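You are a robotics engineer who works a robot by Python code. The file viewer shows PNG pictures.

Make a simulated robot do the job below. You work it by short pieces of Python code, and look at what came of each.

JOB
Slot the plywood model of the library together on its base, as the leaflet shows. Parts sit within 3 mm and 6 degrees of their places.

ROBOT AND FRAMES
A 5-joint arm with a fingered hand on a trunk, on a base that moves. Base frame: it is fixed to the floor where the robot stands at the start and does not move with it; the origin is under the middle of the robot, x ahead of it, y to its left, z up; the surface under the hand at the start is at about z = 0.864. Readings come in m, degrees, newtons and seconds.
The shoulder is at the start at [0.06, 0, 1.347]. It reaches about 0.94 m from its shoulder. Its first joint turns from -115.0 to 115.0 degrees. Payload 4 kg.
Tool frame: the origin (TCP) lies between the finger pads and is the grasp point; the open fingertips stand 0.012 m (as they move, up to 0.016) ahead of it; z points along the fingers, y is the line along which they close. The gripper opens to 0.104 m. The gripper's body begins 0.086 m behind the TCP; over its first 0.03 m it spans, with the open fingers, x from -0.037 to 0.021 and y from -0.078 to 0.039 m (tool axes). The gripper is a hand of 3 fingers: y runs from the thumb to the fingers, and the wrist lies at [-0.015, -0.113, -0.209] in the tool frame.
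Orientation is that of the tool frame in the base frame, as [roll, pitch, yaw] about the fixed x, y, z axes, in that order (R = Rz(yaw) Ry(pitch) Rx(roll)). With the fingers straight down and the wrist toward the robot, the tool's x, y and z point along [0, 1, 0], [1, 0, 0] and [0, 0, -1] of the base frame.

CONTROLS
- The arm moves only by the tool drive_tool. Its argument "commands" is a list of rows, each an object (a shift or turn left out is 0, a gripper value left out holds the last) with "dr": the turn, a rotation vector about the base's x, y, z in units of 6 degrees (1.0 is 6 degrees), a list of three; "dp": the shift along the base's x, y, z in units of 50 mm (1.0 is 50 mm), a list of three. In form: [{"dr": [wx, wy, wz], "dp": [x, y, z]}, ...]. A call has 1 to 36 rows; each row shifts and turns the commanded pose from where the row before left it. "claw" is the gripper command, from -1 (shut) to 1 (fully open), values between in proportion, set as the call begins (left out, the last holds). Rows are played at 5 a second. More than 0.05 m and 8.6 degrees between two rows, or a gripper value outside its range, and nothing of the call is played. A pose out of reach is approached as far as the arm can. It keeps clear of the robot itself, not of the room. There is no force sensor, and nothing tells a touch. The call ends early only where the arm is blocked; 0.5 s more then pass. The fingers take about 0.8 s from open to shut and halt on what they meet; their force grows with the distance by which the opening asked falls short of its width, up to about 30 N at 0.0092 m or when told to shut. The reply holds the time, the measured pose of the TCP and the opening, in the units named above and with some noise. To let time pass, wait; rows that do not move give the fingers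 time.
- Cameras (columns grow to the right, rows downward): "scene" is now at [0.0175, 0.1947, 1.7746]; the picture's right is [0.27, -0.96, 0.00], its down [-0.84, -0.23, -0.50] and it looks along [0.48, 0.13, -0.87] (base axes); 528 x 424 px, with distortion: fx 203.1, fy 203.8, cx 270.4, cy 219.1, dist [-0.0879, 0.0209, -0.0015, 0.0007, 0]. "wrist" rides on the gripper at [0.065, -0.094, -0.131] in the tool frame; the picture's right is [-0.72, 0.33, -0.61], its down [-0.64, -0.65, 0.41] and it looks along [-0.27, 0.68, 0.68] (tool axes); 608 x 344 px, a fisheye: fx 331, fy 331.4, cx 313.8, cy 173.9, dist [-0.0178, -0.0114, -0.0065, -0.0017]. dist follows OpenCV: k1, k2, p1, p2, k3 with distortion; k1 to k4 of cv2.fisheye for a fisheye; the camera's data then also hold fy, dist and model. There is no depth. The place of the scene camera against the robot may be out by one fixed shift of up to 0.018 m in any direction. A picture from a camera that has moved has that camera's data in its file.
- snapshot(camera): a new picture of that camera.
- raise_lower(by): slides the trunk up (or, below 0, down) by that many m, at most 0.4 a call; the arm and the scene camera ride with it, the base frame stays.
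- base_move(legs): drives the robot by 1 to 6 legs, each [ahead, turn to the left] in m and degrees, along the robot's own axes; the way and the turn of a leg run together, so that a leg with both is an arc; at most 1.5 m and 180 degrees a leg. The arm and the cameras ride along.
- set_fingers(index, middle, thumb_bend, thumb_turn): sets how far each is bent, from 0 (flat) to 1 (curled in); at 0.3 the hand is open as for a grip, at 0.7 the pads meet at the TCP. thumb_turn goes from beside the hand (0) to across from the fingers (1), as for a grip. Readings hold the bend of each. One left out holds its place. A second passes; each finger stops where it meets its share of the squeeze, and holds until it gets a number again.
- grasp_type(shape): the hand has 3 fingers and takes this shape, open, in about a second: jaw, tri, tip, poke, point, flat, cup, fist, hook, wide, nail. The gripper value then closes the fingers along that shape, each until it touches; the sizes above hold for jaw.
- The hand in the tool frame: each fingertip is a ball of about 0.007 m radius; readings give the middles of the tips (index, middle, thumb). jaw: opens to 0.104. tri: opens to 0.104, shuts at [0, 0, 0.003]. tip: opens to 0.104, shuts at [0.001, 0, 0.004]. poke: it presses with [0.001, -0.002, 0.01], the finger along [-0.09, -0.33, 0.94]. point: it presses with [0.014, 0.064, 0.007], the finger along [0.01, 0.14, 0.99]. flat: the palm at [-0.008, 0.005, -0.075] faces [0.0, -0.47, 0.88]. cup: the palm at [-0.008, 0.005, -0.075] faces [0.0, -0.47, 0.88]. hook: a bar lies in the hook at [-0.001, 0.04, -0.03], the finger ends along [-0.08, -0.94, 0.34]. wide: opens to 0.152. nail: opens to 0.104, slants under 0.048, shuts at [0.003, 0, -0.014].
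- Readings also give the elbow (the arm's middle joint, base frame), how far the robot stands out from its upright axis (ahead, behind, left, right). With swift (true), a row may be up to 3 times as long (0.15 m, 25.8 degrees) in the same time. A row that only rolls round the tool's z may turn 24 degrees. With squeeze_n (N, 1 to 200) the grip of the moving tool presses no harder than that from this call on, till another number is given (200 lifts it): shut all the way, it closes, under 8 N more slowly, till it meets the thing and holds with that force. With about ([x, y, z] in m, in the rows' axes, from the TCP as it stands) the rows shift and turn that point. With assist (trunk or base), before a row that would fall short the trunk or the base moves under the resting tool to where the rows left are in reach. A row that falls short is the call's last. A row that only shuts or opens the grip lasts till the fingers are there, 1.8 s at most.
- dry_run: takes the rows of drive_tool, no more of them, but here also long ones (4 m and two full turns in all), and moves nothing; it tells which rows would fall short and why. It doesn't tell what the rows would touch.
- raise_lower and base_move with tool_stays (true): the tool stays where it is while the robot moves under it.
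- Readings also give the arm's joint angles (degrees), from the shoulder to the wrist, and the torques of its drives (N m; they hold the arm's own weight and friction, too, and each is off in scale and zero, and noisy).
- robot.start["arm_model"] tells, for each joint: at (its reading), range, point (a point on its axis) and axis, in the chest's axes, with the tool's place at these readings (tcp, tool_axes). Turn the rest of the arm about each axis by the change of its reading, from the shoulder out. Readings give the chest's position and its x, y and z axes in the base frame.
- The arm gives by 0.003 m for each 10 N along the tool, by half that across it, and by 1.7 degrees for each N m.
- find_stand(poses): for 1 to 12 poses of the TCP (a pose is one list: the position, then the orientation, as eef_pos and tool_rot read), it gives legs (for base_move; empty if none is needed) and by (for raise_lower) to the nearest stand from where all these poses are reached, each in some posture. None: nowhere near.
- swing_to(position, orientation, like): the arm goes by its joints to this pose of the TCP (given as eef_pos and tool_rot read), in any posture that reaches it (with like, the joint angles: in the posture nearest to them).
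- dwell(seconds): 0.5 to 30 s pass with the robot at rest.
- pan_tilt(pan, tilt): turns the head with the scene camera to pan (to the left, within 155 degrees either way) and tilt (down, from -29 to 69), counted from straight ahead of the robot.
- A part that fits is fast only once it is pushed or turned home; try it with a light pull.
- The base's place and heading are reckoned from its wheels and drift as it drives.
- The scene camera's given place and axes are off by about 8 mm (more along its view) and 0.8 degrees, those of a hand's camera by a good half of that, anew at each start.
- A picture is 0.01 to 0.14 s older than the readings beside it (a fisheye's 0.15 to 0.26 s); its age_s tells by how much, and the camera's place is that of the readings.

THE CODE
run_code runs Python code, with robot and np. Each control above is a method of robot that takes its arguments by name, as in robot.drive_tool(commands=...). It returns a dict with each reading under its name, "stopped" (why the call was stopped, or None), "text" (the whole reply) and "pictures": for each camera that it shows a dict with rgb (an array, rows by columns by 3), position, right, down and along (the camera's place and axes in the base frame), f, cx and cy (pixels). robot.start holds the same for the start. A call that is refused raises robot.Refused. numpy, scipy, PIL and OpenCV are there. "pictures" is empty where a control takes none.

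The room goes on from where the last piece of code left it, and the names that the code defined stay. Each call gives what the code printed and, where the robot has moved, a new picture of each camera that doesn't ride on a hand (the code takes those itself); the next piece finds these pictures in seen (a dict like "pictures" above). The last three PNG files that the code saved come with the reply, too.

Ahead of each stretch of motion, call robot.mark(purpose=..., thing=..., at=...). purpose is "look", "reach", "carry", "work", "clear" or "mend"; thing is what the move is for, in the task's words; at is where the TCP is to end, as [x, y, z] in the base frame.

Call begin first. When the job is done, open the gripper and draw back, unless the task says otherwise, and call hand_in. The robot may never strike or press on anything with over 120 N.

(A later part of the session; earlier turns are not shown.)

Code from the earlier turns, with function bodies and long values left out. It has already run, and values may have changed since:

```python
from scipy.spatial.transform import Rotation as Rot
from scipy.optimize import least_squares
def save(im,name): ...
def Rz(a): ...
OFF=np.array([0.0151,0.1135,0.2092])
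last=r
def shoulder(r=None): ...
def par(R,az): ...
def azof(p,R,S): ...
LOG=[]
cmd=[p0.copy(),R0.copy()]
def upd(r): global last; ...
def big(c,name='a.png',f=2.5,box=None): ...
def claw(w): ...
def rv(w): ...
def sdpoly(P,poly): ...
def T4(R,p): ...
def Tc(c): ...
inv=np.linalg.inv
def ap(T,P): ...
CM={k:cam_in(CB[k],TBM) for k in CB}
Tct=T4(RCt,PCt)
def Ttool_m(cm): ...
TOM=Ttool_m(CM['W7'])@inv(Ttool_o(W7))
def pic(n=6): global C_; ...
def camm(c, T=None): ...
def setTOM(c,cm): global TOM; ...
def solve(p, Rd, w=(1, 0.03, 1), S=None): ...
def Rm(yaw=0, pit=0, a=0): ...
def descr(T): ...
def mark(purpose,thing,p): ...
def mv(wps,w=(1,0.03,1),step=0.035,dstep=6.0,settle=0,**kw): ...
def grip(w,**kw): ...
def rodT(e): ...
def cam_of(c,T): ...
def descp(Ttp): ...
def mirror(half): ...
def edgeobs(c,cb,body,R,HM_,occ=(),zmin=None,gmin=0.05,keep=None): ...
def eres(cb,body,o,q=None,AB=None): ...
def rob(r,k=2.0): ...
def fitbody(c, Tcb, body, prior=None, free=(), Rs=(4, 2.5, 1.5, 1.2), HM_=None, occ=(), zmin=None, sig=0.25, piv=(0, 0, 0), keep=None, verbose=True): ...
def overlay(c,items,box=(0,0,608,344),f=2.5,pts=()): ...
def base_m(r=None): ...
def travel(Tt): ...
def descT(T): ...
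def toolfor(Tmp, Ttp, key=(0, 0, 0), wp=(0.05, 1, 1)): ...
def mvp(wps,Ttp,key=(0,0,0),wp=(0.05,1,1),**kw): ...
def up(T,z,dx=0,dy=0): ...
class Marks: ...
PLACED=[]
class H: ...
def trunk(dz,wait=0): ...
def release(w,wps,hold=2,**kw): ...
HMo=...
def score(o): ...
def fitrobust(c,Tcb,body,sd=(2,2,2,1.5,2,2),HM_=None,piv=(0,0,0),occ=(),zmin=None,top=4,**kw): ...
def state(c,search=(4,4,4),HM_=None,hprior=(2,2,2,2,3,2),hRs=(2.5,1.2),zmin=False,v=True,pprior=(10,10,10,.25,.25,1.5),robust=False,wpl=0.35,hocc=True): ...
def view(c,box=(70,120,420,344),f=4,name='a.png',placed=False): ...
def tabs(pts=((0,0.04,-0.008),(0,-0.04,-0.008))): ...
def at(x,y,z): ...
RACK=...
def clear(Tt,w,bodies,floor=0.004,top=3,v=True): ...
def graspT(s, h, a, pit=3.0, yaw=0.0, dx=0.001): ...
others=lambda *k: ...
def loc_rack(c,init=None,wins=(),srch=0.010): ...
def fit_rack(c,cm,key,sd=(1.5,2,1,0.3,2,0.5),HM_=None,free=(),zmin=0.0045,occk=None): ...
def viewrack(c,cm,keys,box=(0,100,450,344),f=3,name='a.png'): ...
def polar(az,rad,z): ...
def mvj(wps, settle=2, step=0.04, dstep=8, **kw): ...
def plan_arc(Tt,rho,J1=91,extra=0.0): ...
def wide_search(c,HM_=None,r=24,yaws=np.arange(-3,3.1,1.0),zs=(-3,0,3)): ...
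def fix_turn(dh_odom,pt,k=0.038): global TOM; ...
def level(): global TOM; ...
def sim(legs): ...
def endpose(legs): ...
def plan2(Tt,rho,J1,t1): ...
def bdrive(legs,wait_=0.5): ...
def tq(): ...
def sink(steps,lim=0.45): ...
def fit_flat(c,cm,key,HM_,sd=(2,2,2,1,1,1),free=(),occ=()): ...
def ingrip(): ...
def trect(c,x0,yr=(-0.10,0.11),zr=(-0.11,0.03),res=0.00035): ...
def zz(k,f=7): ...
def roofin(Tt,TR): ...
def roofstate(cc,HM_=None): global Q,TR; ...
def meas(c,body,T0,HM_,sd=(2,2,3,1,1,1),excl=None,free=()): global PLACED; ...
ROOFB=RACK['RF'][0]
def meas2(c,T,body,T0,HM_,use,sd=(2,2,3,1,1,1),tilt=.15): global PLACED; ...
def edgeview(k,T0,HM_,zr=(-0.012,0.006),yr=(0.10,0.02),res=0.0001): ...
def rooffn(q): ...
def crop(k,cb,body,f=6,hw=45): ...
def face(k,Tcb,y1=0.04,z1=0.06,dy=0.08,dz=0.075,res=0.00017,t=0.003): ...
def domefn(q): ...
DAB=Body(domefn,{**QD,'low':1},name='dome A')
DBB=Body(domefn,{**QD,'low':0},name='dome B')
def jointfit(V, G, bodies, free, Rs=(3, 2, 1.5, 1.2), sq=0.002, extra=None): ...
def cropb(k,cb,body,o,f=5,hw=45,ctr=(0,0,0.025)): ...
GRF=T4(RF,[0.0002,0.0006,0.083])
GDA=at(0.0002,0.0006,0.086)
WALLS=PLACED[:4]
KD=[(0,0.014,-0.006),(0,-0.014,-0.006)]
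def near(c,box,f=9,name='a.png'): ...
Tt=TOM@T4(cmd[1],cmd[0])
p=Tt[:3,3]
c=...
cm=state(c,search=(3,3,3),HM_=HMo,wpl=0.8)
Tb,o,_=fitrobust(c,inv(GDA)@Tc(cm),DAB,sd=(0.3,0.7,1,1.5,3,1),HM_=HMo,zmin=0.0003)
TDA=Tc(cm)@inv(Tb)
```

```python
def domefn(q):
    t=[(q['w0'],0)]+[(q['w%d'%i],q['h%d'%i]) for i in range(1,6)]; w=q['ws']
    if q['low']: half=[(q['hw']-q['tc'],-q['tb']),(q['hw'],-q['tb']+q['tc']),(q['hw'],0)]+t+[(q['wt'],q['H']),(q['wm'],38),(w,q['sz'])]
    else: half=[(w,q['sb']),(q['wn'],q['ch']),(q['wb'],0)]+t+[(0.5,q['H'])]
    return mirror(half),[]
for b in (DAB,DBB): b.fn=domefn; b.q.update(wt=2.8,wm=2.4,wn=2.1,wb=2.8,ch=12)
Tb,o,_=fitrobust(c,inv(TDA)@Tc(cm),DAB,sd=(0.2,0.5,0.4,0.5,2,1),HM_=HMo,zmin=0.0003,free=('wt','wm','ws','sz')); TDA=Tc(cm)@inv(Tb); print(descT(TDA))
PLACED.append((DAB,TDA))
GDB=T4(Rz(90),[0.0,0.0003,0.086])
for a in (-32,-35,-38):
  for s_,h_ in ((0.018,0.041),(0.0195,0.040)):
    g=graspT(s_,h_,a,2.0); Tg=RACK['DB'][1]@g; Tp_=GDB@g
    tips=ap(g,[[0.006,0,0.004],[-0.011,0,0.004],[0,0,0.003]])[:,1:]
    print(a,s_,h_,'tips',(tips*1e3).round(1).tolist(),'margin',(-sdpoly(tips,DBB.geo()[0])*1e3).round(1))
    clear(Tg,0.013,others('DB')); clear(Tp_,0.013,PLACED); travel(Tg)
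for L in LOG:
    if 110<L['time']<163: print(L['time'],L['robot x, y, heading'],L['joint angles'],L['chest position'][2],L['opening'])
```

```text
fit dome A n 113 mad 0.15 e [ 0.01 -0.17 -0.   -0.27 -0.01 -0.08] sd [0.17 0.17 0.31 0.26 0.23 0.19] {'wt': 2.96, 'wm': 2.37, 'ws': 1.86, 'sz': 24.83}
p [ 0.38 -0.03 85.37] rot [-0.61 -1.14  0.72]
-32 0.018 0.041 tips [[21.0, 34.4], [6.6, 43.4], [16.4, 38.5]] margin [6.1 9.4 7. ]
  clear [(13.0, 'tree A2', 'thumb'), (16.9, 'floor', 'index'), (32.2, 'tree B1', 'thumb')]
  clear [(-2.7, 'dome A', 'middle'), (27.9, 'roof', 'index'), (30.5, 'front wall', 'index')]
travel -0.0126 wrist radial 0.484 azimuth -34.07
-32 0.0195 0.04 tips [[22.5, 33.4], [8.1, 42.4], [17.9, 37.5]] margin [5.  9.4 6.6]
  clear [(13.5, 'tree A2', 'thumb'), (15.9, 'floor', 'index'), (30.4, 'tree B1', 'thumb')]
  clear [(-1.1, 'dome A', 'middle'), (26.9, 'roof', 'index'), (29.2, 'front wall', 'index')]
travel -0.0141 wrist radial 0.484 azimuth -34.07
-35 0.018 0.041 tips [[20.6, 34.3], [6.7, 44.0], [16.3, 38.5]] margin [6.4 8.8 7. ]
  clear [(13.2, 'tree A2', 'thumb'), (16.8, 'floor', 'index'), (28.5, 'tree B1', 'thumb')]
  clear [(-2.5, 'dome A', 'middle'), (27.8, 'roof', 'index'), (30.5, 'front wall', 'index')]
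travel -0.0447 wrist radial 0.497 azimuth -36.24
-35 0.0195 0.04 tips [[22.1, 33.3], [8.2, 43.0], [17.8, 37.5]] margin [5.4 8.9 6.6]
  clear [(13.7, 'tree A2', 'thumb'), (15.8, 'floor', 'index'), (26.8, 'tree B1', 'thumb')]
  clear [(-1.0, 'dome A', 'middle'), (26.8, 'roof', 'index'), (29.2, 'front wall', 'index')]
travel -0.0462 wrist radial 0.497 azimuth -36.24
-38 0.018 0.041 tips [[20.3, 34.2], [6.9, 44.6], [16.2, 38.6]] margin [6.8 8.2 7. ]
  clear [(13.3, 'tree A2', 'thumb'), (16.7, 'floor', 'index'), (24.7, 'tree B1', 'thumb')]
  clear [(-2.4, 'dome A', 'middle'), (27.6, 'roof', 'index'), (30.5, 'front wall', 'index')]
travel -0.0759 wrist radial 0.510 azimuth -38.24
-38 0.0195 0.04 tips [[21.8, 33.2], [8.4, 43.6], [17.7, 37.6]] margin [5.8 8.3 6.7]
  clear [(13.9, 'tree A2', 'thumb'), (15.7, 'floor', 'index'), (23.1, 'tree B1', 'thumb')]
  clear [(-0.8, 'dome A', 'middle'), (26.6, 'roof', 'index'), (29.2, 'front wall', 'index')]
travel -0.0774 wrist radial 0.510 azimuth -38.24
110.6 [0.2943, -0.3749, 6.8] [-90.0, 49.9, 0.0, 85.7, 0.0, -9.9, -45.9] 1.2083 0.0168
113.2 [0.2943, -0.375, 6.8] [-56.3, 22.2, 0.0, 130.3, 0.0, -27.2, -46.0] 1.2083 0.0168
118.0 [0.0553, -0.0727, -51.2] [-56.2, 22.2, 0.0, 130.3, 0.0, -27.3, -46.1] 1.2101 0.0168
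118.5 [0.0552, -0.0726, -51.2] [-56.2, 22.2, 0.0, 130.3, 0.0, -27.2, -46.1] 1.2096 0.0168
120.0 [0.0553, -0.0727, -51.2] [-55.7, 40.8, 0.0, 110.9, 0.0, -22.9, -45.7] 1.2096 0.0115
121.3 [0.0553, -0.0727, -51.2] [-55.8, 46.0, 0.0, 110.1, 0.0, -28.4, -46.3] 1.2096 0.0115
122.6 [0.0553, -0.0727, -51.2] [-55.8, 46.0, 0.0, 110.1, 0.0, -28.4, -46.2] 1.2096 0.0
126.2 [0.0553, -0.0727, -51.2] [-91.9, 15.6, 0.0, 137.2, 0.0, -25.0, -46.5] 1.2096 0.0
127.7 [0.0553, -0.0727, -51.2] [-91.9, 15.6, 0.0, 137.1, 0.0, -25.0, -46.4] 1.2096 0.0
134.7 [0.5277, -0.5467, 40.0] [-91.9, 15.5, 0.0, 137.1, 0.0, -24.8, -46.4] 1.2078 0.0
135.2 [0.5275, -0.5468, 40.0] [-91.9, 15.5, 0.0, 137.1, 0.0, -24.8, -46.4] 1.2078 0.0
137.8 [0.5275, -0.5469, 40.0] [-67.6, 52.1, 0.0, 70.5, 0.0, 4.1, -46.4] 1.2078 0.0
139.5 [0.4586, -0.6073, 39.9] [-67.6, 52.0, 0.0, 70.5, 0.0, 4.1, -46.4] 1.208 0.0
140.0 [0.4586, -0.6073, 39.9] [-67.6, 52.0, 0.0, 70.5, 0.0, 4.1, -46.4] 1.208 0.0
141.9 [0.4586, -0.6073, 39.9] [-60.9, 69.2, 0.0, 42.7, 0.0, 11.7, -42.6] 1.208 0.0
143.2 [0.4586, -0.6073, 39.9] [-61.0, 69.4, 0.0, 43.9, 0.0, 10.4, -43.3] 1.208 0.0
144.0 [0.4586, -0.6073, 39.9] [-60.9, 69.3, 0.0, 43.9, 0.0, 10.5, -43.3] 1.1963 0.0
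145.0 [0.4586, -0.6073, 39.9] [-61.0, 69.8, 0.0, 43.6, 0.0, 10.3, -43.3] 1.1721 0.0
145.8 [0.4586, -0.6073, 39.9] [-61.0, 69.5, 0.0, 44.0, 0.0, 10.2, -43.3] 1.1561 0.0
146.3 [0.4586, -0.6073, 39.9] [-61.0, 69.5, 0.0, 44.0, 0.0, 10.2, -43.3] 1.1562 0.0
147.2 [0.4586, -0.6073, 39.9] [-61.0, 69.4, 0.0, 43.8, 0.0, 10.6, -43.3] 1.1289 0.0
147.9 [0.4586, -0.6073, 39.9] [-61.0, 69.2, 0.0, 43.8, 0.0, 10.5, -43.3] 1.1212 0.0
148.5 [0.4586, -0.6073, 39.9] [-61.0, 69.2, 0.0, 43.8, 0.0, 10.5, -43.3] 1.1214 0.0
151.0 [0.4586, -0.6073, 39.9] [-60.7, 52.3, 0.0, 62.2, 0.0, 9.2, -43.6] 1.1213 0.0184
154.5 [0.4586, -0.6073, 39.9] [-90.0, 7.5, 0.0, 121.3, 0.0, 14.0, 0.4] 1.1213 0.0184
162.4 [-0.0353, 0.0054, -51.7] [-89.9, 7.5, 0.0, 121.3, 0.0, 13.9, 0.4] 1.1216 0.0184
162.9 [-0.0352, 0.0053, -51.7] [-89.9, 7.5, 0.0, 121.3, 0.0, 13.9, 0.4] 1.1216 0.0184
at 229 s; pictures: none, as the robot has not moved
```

```python
level(); gDB=graspT(0.021,0.0375,-35,2.0); Tg=RACK['DB'][1]@gDB; clear(GDB@gDB,0.013,PLACED); s=travel(Tg)
mark('reach','dome B',Tg[:3,3])
r=upd(robot.base_move(legs=[[float(s),0]])); c=pic(1); print(r['stopped'],r['time'],base_m())
(_,pit,rol),e=solve(Tg[:3,3],Tg[:3,:3],(1,1,1)); print(pit,rol,e)
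p=Tg[:3,3]
c=mvj([((0.0,-0.15,0.185),pit*0.35,rol*0.35,0.048),((0.015,-0.33,0.14),pit*0.85,rol*0.85,0.048),(p+[0,0.012,0.05],pit,rol,0.04)],settle=4,claw=claw(0.013))
cm=camm(c); CM[c['name']]=cm; print(descr(Ttool_m(cm)))
viewrack(c,cm,['DB','TA2','TB1','TB2'],(0,0,608,344),2.2)
```

```text
clear [(0.5, 'dome A', 'middle'), (24.3, 'roof', 'index'), (26.6, 'front wall', 'index')]
travel -0.0475 wrist radial 0.497 azimuth -36.24
None 229.8 (np.float64(-0.5010170527356652), np.float64(0.046314571897891274), np.float64(-90.8486379787978))
14.249357057491606 -47.30031514155434 [-0.046   0.0354 -0.0236]
W111 t 232.8   open 0.013 J [-55.4, 35.0, 103.8, -10.2, -47.4]
p [  18.69 -402.83   78.59] yaw 0.63 pit 2.64 a -35.17
at 233 s; pictures: scene, a.png
```

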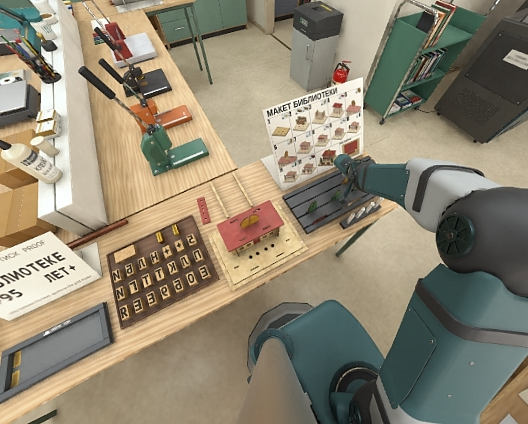

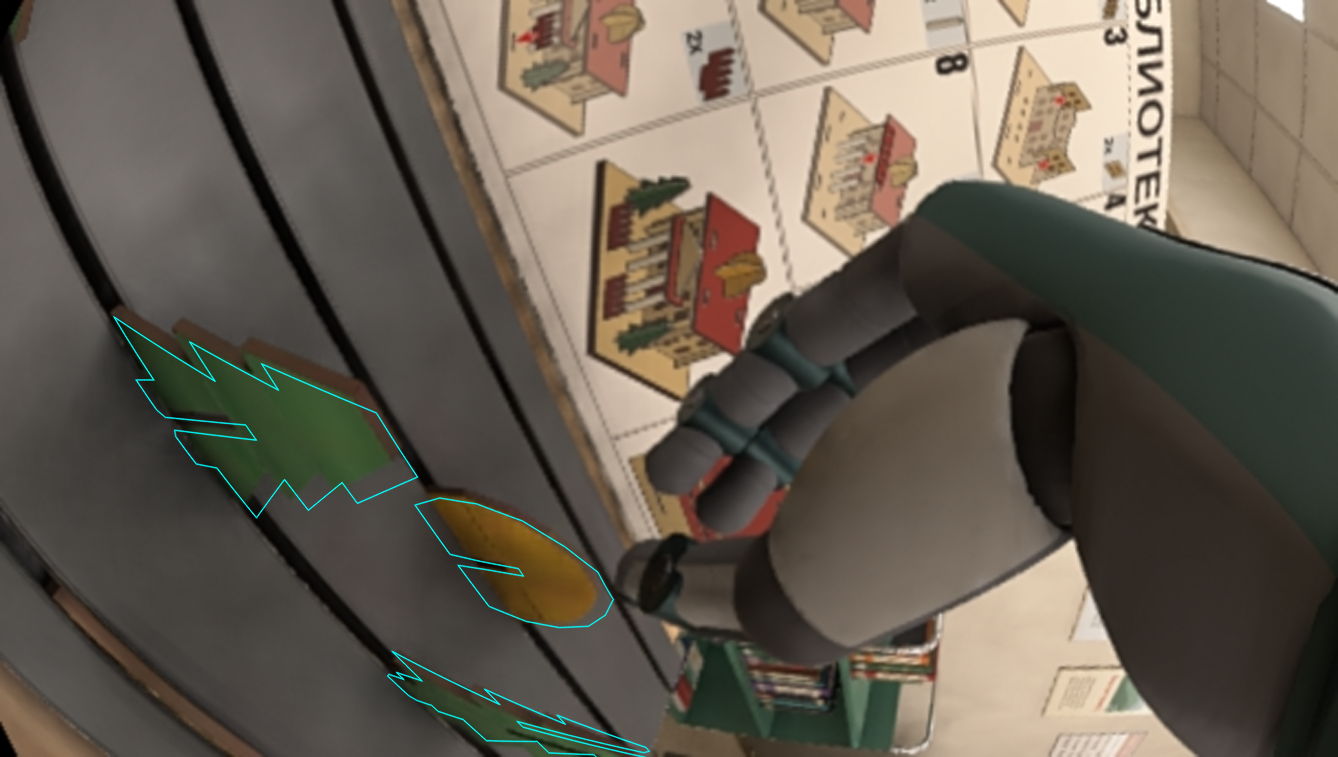

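```python
cm=loc_rack(c); CM[c['name']]=cm
def fitrack_cam(c,cm,keys,HM_=None,prior=(2,2,2,.2,.2,.5),Rs=(3,2,1.3)):
    HM_=HMo if HM_ is None else HM_; T0=Tc(cm); x=np.zeros(6); pr=np.r_[np.array(prior[:3])*1e-3,np.radians(prior[3:])]; pv=at(*Ttool_m(cm)[:3,3]); Tof=lambda x: pv@rodT(x)@inv(pv)@T0
    for R in Rs:
        items=[]
        for k in keys:
            b,Tp=RACK[k]; cb=cam_of(c,inv(Tp)@Tof(x)); oc=[(b2,inv(T2)@Tp) for n,(b2,T2) in RACK.items() if n!=k]
            o=edgeobs(c,cb,b,R,HM_,oc,zmin=0.0045-Tp[2,3],gmin=0.03)
            if len(o['q']): items.append((b,inv(Tp),o,b.segs(cb['position'])[:2]))
        s0=max(0.25,R/6); f=lambda x:[eres(cam_of(c,Ti@Tof(x)),b,o,None,AB) for b,Ti,o,AB in items]
        s=least_squares(lambda x:np.concatenate([rob(r/s0)*np.maximum(it[2]['w'],0.3)*0.5 for r,it in zip(f(x),items)]+[x/pr]),x,x_scale=1e-3); x=s.x
    cm=cam_of(c,Tof(x)); print('  rack',' '.join('%s:%d/%.2f'%(it[0].name,len(r),np.median(np.abs(r))) for r,it in zip(f(x),items)),'e',(x*[1e3,1e3,1e3,57.3,57.3,57.3]).round(2),'tool',descr(Ttool_m(cm))); return cm
cm=fitrack_cam(c,cm,['DB','TB1','TA2']); CM[c['name']]=cm; setTOM(c,cm)
T=fit_rack(c,cm,'DB',sd=(0.7,1.5,0.7,0.3,1,0.5))
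print('tool in part',descr(inv(T)@Ttool_m(cm)))
viewrack(c,cm,['DB','TA2','TB1','TB2'],(30,120,330,344),4)
```

```text
vis p [  19.44 -405.07   80.28] yaw 0.63 pit 2.64 a -35.19 n 28 med 0.15 sd [0.28 0.51 0.35 0.06 0.07 0.11]
   vis-aim [-0.89 -2.29 -0.09] [-0.18 -0.02 -0.05]  vis-read [ 0.75 -2.23  1.69]
  rack dome B:110/0.26 tree B1:252/0.28 tree A2:94/0.59 e [-0.02 -0.67  1.11  0.04 -0.05  0.26] tool p [  19.43 -405.74   81.39] yaw 0.89 pit 2.69 a -35.15
  fit dome B n 108 mad 0.26 e [-0.07  0.06  0.01 -0.03  0.05  0.  ] sd [0.42 0.61 0.43 0.29 0.3  0.2 ] 
   dome B p [  19.31 -435.72   -7.43] rot [-0.24 -0.11 -0.19]
tool in part p [ 0.19 29.6  88.94] yaw 1.06 pit 2.58 a -34.91
at 233 s; pictures: a.png
```

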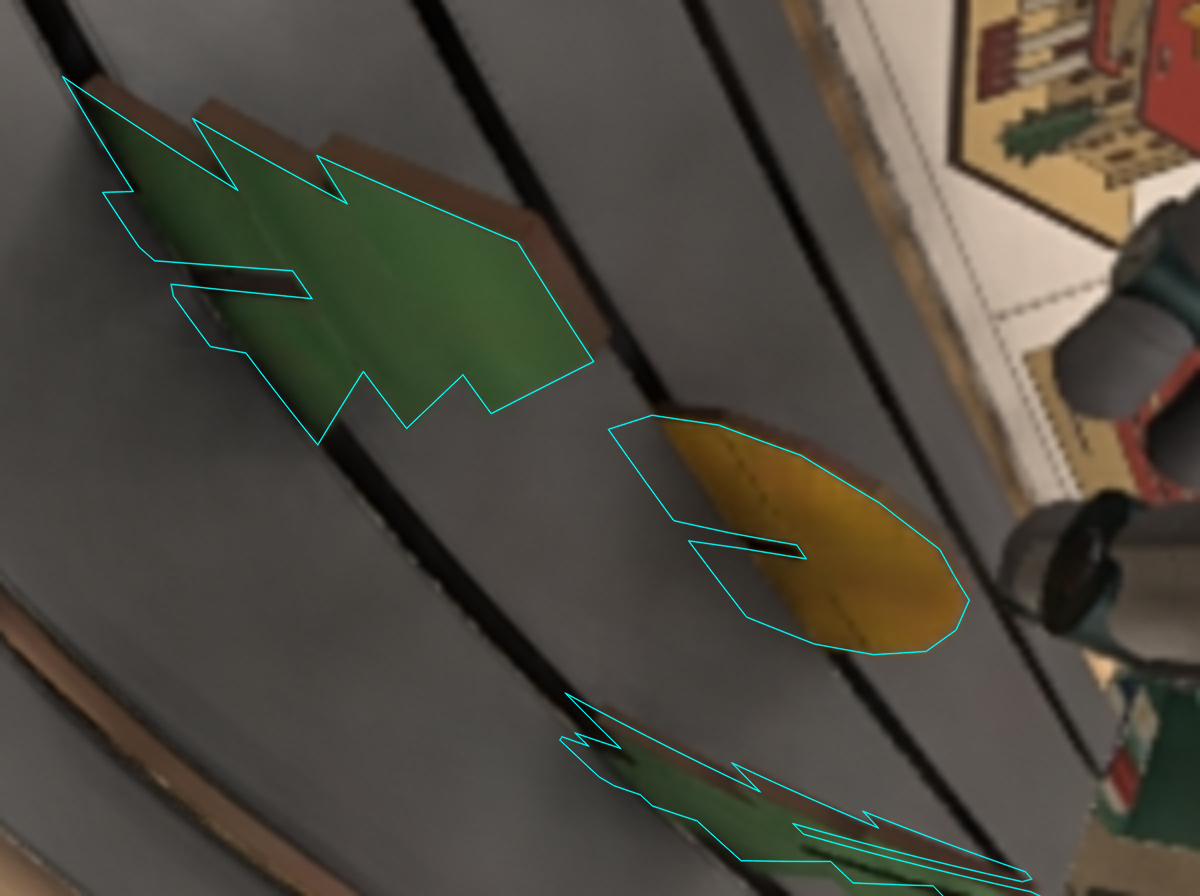

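```python
level(); Tg=RACK['DB'][1]@gDB; p=Tg[:3,3]
c=mv([(p+[0,0.003,0.018],Tg[:3,:3],0.02),(p,Tg[:3,:3],0.01)],settle=3)
cm=camm(c); cm=fitrack_cam(c,cm,['DB','TB1','TA2']); CM[c['name']]=cm; setTOM(c,cm)
T=fit_rack(c,cm,'DB',sd=(0.7,1.5,0.7,0.3,1,0.5))
print('tool in part',descr(inv(T)@Ttool_m(cm)))
viewrack(c,cm,['DB','TA2','TB1','TB2'],(100,120,400,344),4)
```

```text
W112 t 234.3   | rd-cmd [ 1.04 -0.89  1.08] [ 0.23 -0.04 -0.16] res [-0.    1.14 -0.  ] open 0.013 tq [-0.39, -18.45, -5.3, -0.92, 0.07]
  rack dome B:17/0.99 tree B1:388/0.30 tree A2:57/0.50 e [-1.05 -0.05 -0.38  0.18  0.29 -0.47] tool p [  20.3  -415.5    30.68] yaw -0.82 pit 1.86 a -33.69
  fit dome B n 18 mad 0.23 e [-0.07  0.34 -0.22 -0.02 -0.24 -0.03] sd [0.59 0.76 0.6  0.3  0.65 0.49] 
   dome B p [  19.97 -433.71   -7.31] rot [-0.33 -0.44 -0.26]
tool in part p [ 0.53 17.99 38.1 ] yaw -0.57 pit 1.41 a -33.37
at 234 s; pictures: scene, a.png
```

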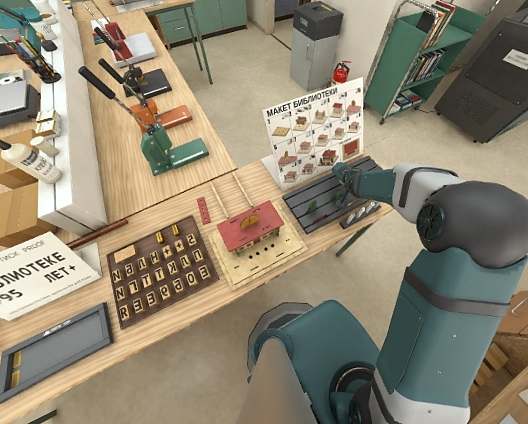

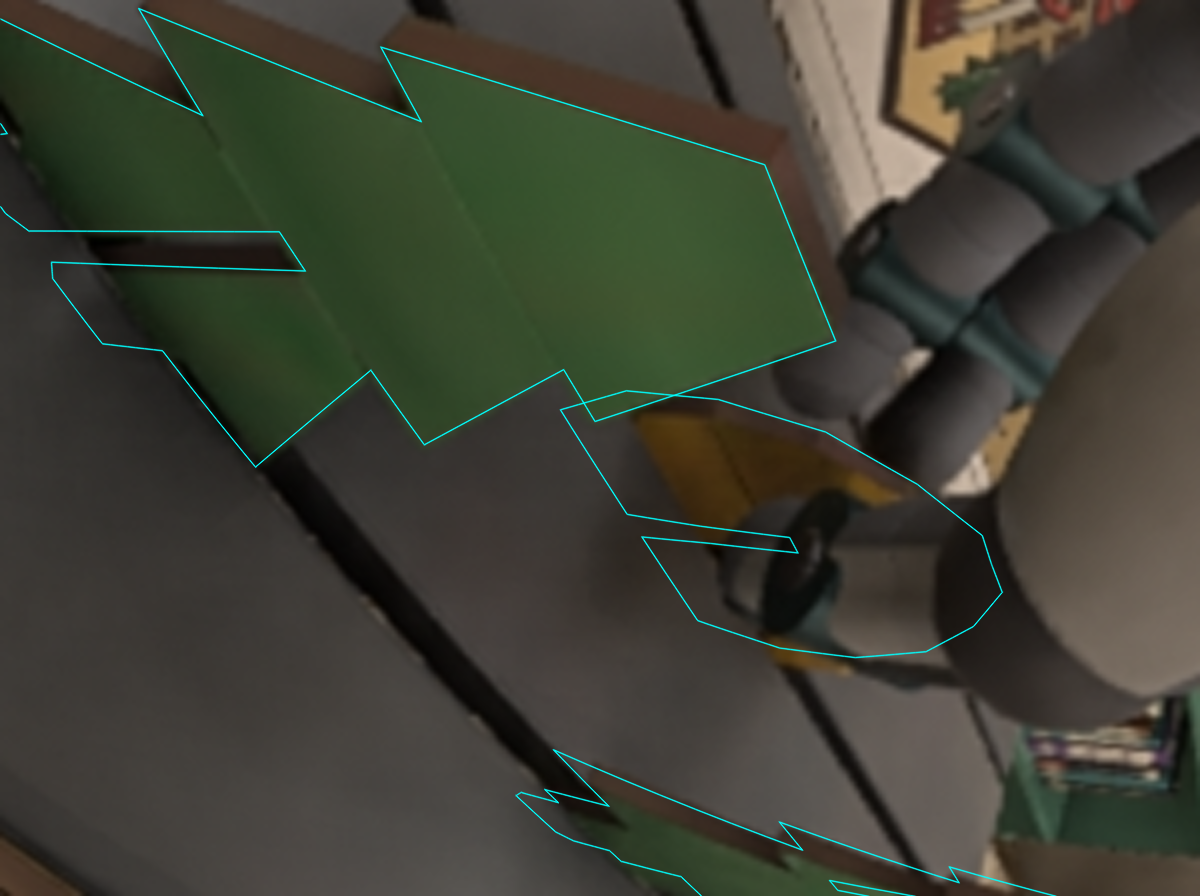

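```python
TDB0=T4(Rot.from_rotvec(np.radians([-0.24,-0.11,-0.19])).as_matrix(),[0.0195,-0.4358,-0.0073]); RACK.pop('DB')
c=grip(None,n=3,squeeze_n=200); cg=c
cm=camm(c); CM[c['name']]=cm; print('tool in part',descr(inv(TDB0)@Ttool_m(cm)))
H.body=DBB; DBB.piv=(0,0.02,0.036); H.Tcb=inv(TDB0)@Tc(cm); H.goal=GDB; H.Ttp=Tct@inv(H.Tcb); print(descp(H.Ttp))
mark('carry','dome B',(GDB@gDB)[:3,3])
pit,rol=par(cmd[1],azof(cmd[0],cmd[1],shoulder())); p=Ttool_m(cm)[:3,3]
c=mvj([(p+[0,0,0.016],pit,rol,0.008),(p+[0,0.004,0.06],pit,rol,0.024),(p+[-0.012,0.04,0.125],pit,rol,0.04),(polar(-20,0.55,0.19),pit,rol,0.048),(polar(-7,0.5,0.195),pit,rol,0.045)],settle=3)
print(last['fingertips'])
H.Tcb,H.o,_=fitrobust(c,H.Tcb,H.body,sd=(1,1,1,3,5,5),piv=H.body.piv); H.Ttp=Tct@inv(H.Tcb); print(descp(H.Ttp))
save(overlay(c,[(H.body,H.Tcb,(0,255,255))],(215,185,375,315),8,[H.o]),'a.png')
```

```text
W113 t 235.9  open 0.0003 [[0.0065, 0.0046, 0.0021], [-0.0096, 0.0058, 0.0034], [0.001, -0.0062, 0.0022]] [0.71, 0.7, 0.7, 1.0] tq [-0.26, -17.58, -4.98, -0.77, 0.07]
tool in part p [ 1.52 21.36 39.07] yaw -0.55 pit 1.76 a -33.49
in hand (fwd,left,up) [ -2.51   3.7  -44.33] rot xyz [33.49  1.55  1.05]
W114 t 239.2   open 0.0002 J [-85.5, 1.9, 130.4, -2.7, -46.8]
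[[0.0058, 0.0047, 0.0036], [-0.0143, 0.0039, 0.0031], [-0.0003, -0.0061, 0.0018]]
  fit dome B n 141 mad 0.16 e [-0.51  0.51  0.6   0.22  0.19  0.25] sd [0.48 0.44 0.51 0.31 0.27 0.23] 
in hand (fwd,left,up) [ -6.33   4.87 -41.7 ] rot xyz [33.98  4.11 -6.47]
at 239 s; pictures: scene, a.png
```

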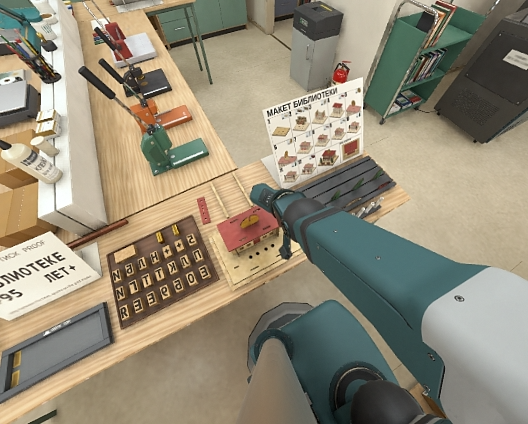

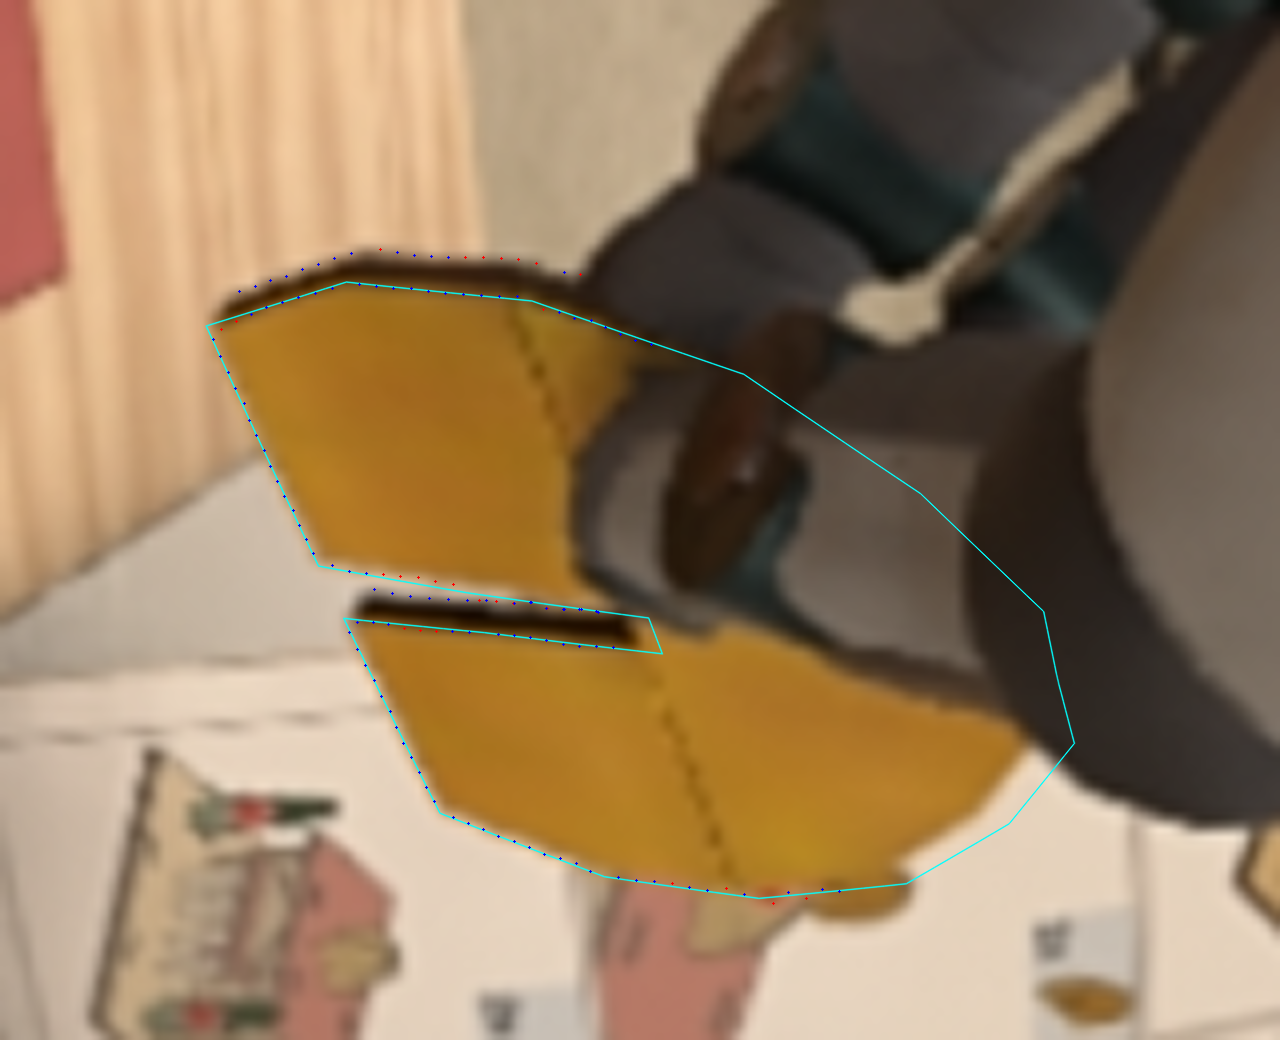

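```python
def multifit(c,Tcb,body,piv,HM_=None,ry=(-9,-6,-3,0,3,6,9),rz=(-8,-4,0,4,8),sd=(1.5,2,2,3,4,4),**kw):
    res=[]; pv=at(*piv)
    for a in ry:
        for b in rz:
            T0=inv(pv@T4(rv(np.radians([0,a,b])),[0,0,0])@inv(pv))@Tcb
            try: T,o,_=fitbody(c,T0,body,prior=sd,Rs=(5,3,2,1.2),HM_=HM_,piv=piv,verbose=False,**kw)
            except Exception: continue
            res.append((score(o),np.median(np.abs(o['r'])),len(o['r']),T,o))
    res.sort(key=lambda x:-x[0])
    for x in res[:4]: print('   %.1f mad %.2f n %d'%x[:3],descp(Tct@inv(x[3])))
    return res[0][3],res[0][4]
DBB.q.update(wb=2.96,wn=2.45,sb=25.2)
H.Tcb,H.o=multifit(c,inv(TDB0)@Tc(CM['W113']),DBB,DBB.piv); H.Ttp=Tct@inv(H.Tcb); print(descp(H.Ttp))
print('tips in part',(ap(inv(H.Ttp),np.array(last['fingertips']))*1e3).round(1))
save(overlay(c,[(H.body,H.Tcb,(0,255,255))],(215,185,375,315),8,[H.o]),'a.png')
```

```text
100.9 mad 0.18 n 154 in hand (fwd,left,up) [ -3.75   3.18 -46.87] rot xyz [32.89  4.5  -7.59]
   100.6 mad 0.18 n 154 in hand (fwd,left,up) [ -3.75   3.18 -46.87] rot xyz [32.89  4.52 -7.59]
   100.6 mad 0.18 n 154 in hand (fwd,left,up) [ -3.75   3.18 -46.86] rot xyz [32.89  4.51 -7.58]
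   100.5 mad 0.19 n 154 in hand (fwd,left,up) [ -3.76   3.18 -46.85] rot xyz [32.9   4.53 -7.58]
in hand (fwd,left,up) [ -3.75   3.18 -46.87] rot xyz [32.89  4.5  -7.59]
tips in part [[ 3.3 26.6 35.1]
 [ 4.5 10.  46.5]
 [-7.  20.9 39.5]]
at 239 s; pictures: a.png
```

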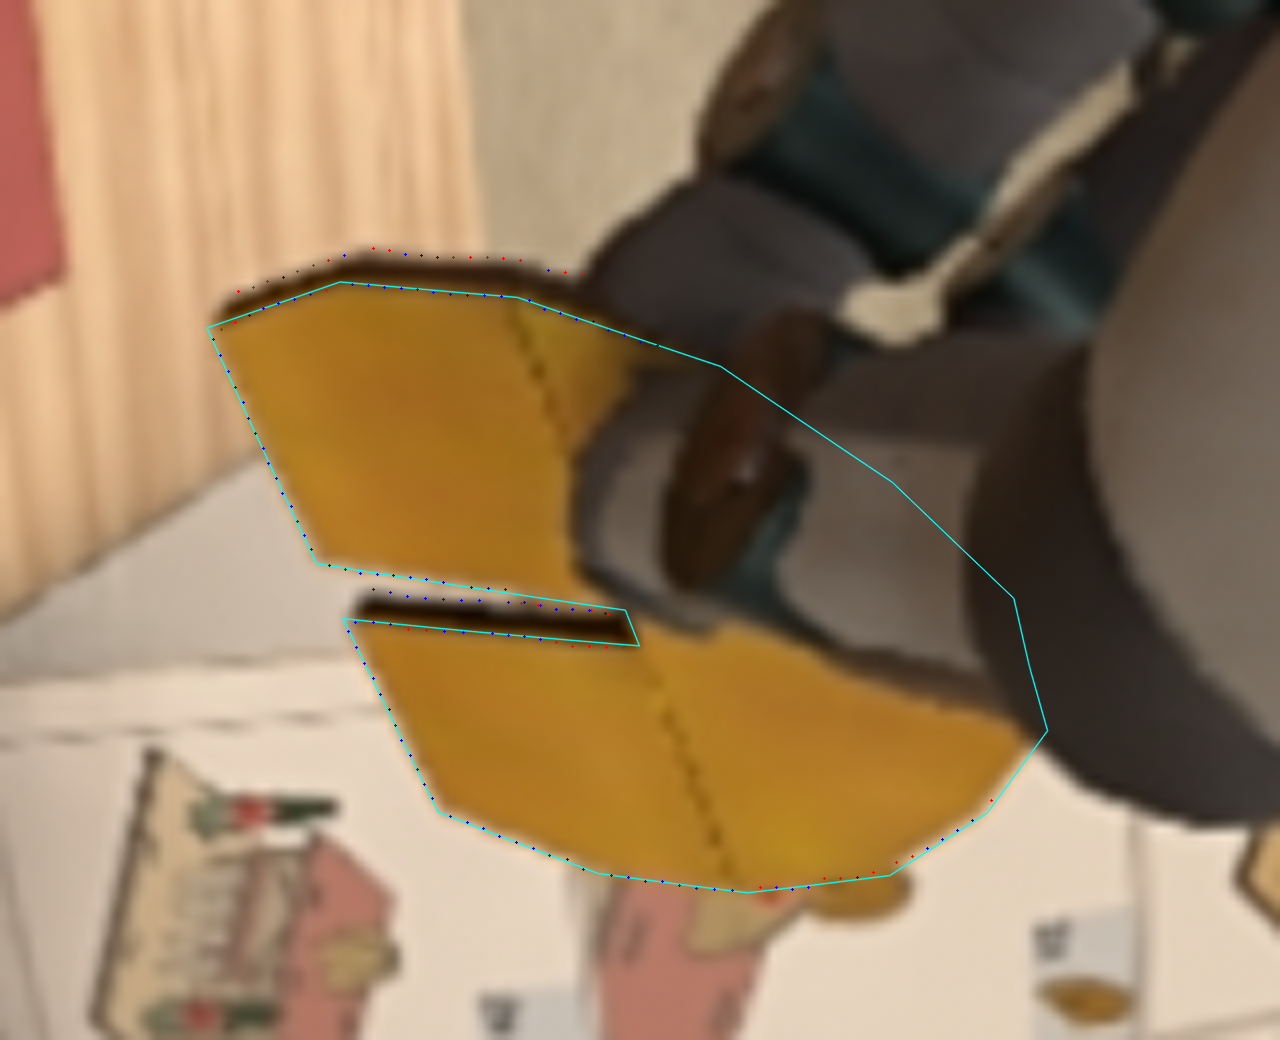

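```python
level(); Tt=GDB@inv(H.Ttp); print(descr(Tt),base_m(),ap(TOM,shoulder()))
for rho in (0.56,0.6,0.64):
    for J1 in (75,90):
        L=plan_arc(Tt,rho,J1); sim(L)
```

```text
p [-23.02  -0.87 127.1 ] yaw 98.45 pit 2.13 a -33.12 (np.float64(-0.49824540236348763), np.float64(0.04447528344649477), np.float64(-91.06185254847772)) [-0.4994 -0.0155  0.2451]
az 63.6 base target [-0.414 -0.624] heading -11.4 legs [[0.551, 0.0], [0.164, 79.643]]
  end -0.414 -0.624 -11.4 leg distance min 0.279 end 0.279 xmin -0.508
az 63.6 base target [-0.409 -0.61 ] heading -26.4 legs [[0.492, 0.0], [0.2, 64.643]]
  end -0.409 -0.610 -26.4 leg distance min 0.273 end 0.273 xmin -0.507
az 63.6 base target [-0.432 -0.66 ] heading -11.4 legs [[0.608, 0.0], [0.135, 79.643]]
  end -0.432 -0.660 -11.4 leg distance min 0.302 end 0.302 xmin -0.510
az 63.6 base target [-0.427 -0.645] heading -26.4 legs [[0.555, 0.0], [0.167, 64.643]]
  end -0.427 -0.645 -26.4 leg distance min 0.295 end 0.295 xmin -0.509
az 63.6 base target [-0.449 -0.696] heading -11.4 legs [[0.665, 0.0], [0.106, 79.643]]
  end -0.449 -0.696 -11.4 leg distance min 0.329 end 0.329 xmin -0.511
az 63.6 base target [-0.444 -0.681] heading -26.4 legs [[0.618, 0.0], [0.133, 64.643]]
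  end -0.444 -0.681 -26.4 leg distance min 0.320 end 0.320 xmin -0.510
at 239 s; pictures: none, as the robot has not moved
```

```python
Tt=T4(Rz(88),GDB[:3,3])@inv(H.Ttp); L=plan_arc(Tt,0.655,88); sim(L)
L[1][1]=L[1][1]
c=bdrive(L)
print(descr(Ttool_m(camm(c)))); big(c,'a.png',2)
```

```text
az 61.6 base target [-0.476 -0.68 ] heading -26.4 legs [[0.668, 0.0], [0.07, 64.643]]
  end -0.476 -0.680 -26.4 leg distance min 0.350 end 0.350 xmin -0.511
W115 t 246.1   base [ -0.4982   0.0445 -91.0619] -> [ -0.474   -0.6812 -26.7063]
p [-150.38 -290.32  191.02] yaw 94.52 pit 2.14 a -34.17
at 246 s; pictures: scene, a.png
```

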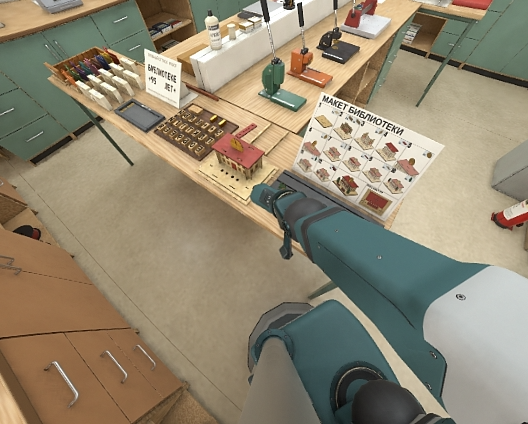

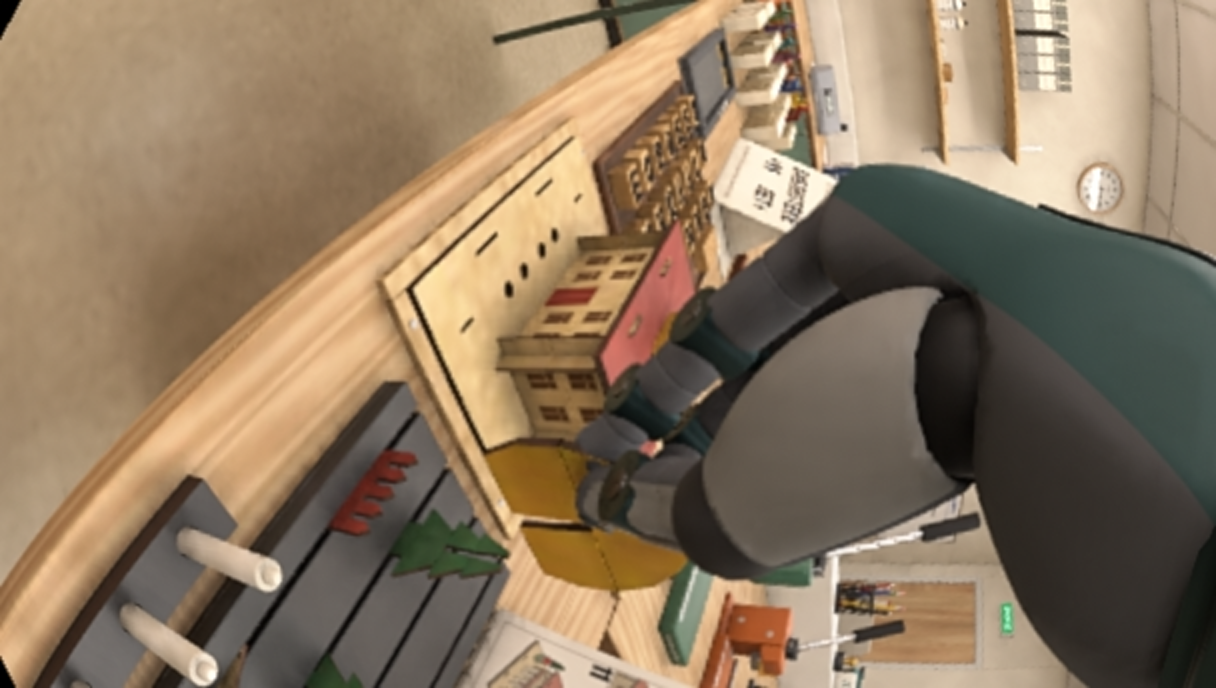

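```python
PLACED[:]=WALLS+[(ROOFB,GRF),(DAB,TDA)]
wide_search(c); cm=state(c,search=(3,3,3),robust=True,hprior=(1.5,1.5,1.5,3,3,3),wpl=0.5); level()
view(c,(150,50,380,310),4,placed=True)
Tt=GDB@inv(H.Ttp); T_,e=toolfor(GDB,H.Ttp,(0,0,0.0),(1,1,0.1)); print(descr(T_),e,np.linalg.norm((T_[:3,3]-T_[:3,:3]@OFF-ap(TOM,shoulder()))))
```

```text
wide 300 335 -2.0 [  7.5 -10.5   0. ]
  base [ -0.474   -0.6812 -26.7063] -> [ -0.474   -0.6786 -26.0174]
  fit dome B n 150 mad 0.19 e [ 0.02 -0.02 -0.01  0.01  0.01 -0.01] sd [0.36 0.35 0.42 0.29 0.26 0.21] 
  scene plate:133/0.13 front wall:161/0.21 side wall L:27/0.44 side wall R:95/0.32 roof:133/0.28 dome A:8/0.48 e [-0.13 -0.27  0.15 -0.08  0.   -0.06] sd [0.29 0.56 0.39 0.09 0.13 0.1 ]
  tool p [-154.73 -283.8   189.39] yaw 95.27 pit 2.54 a -34.14  vis-read [ 0.4 -0.2 -0.6]
   in hand (fwd,left,up) [ -3.74   2.07 -47.4 ] rot xyz [32.44  5.11 -5.97]
   PART vs goal p [-129.77 -283.75   62.87] rot [-0.48 -1.5  -1.87]
p [-23.89  -0.64 127.15] yaw 95.75 pit 3.18 a -32.70 [-0.0108  0.0057 -1.3256] 0.6522376273514076
at 246 s; pictures: a.png
```

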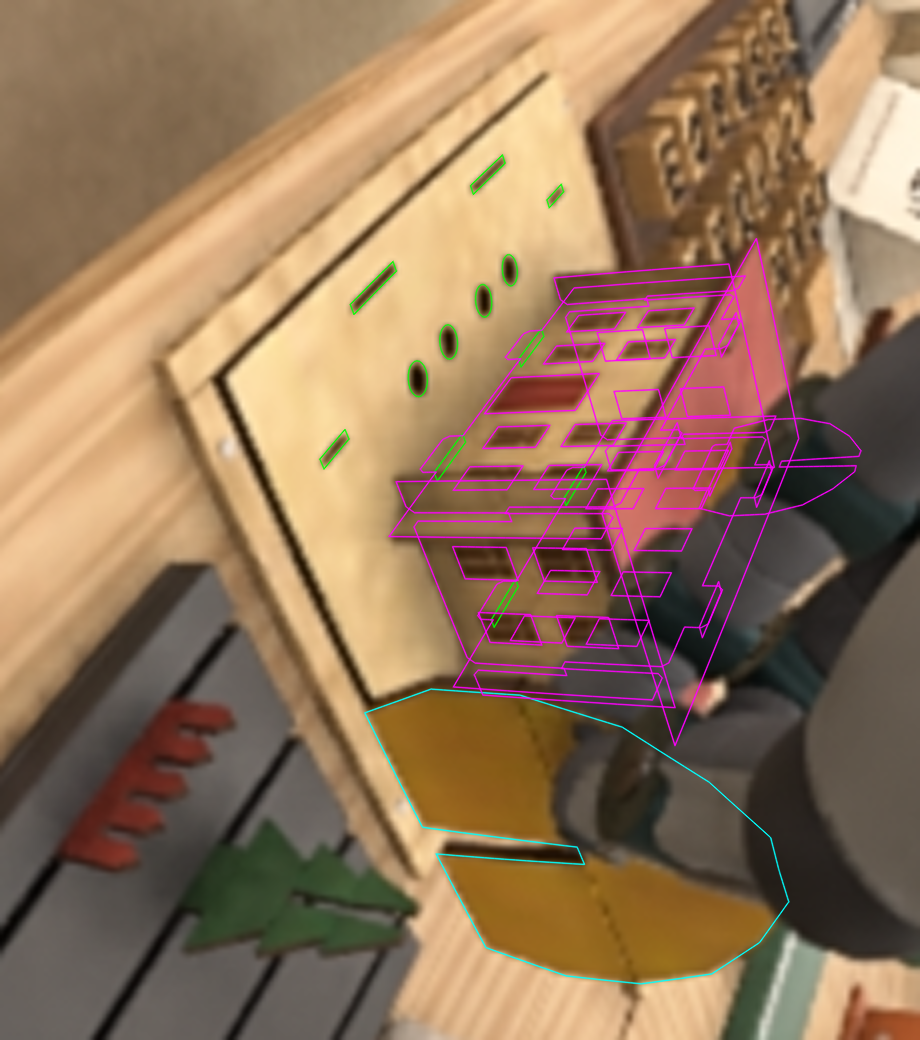

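```python
GDB=T4(Rz(90),[0.0,0.0002,0.086]); H.goal=GDB; WP=(1,1,0.25)
c=mvp([(up(GDB,0.07,-0.03,-0.07),0.048),(up(GDB,0.066,-0.008,-0.02),0.03),(up(GDB,0.064),0.015)],H.Ttp,key=(0,0,0),wp=WP,settle=4)
cm=state(c,search=(6,6,6),robust=True,hprior=(1,1,1,2,2,2),wpl=0.6)
KB=[(0,0,0),(0,0,0.025)]; tabs(KB)
view(c,(120,140,380,344),5,placed=True)
```

```text
part turn left [-0.06  0.03 -1.27]
W116 t 249.6   | rd-cmd [1.53 0.19 1.22] [-0.06  0.   -0.04] res [-0. -0. -0.] open 0.0002 tq [-0.41, -22.17, -7.6, -0.99, 0.07]
  fit dome B n 144 mad 0.18 e [-0.22  0.24  0.27  0.1   0.12  0.12] sd [0.35 0.37 0.39 0.3  0.24 0.19] 
  scene plate:187/0.08 front wall:235/0.28 back wall:22/0.56 side wall L:30/0.22 side wall R:30/1.37 roof:383/0.19 dome A:133/0.31 e [ 0.66 -0.12 -0.59 -0.02 -0.21 -0.08] sd [0.04 0.08 0.11 0.05 0.03 0.03]
  tool p [-22.35   2.46 191.02] yaw 95.83 pit 3.13 a -32.53 vis-aim [ 1.58  3.2  -0.1 ] [-0.04  0.22  0.04] vis-read [ 0.   3.  -1.3]
   in hand (fwd,left,up) [ -4.81   1.38 -46.73] rot xyz [32.27  6.16 -2.39]
   PART vs goal p [ 1.76  2.1  64.68] rot [-2.04 -0.22  1.87]
   keys [[1.76, 2.1, 64.68], [1.65, 2.98, 64.66]]
at 250 s; pictures: scene, a.png
```

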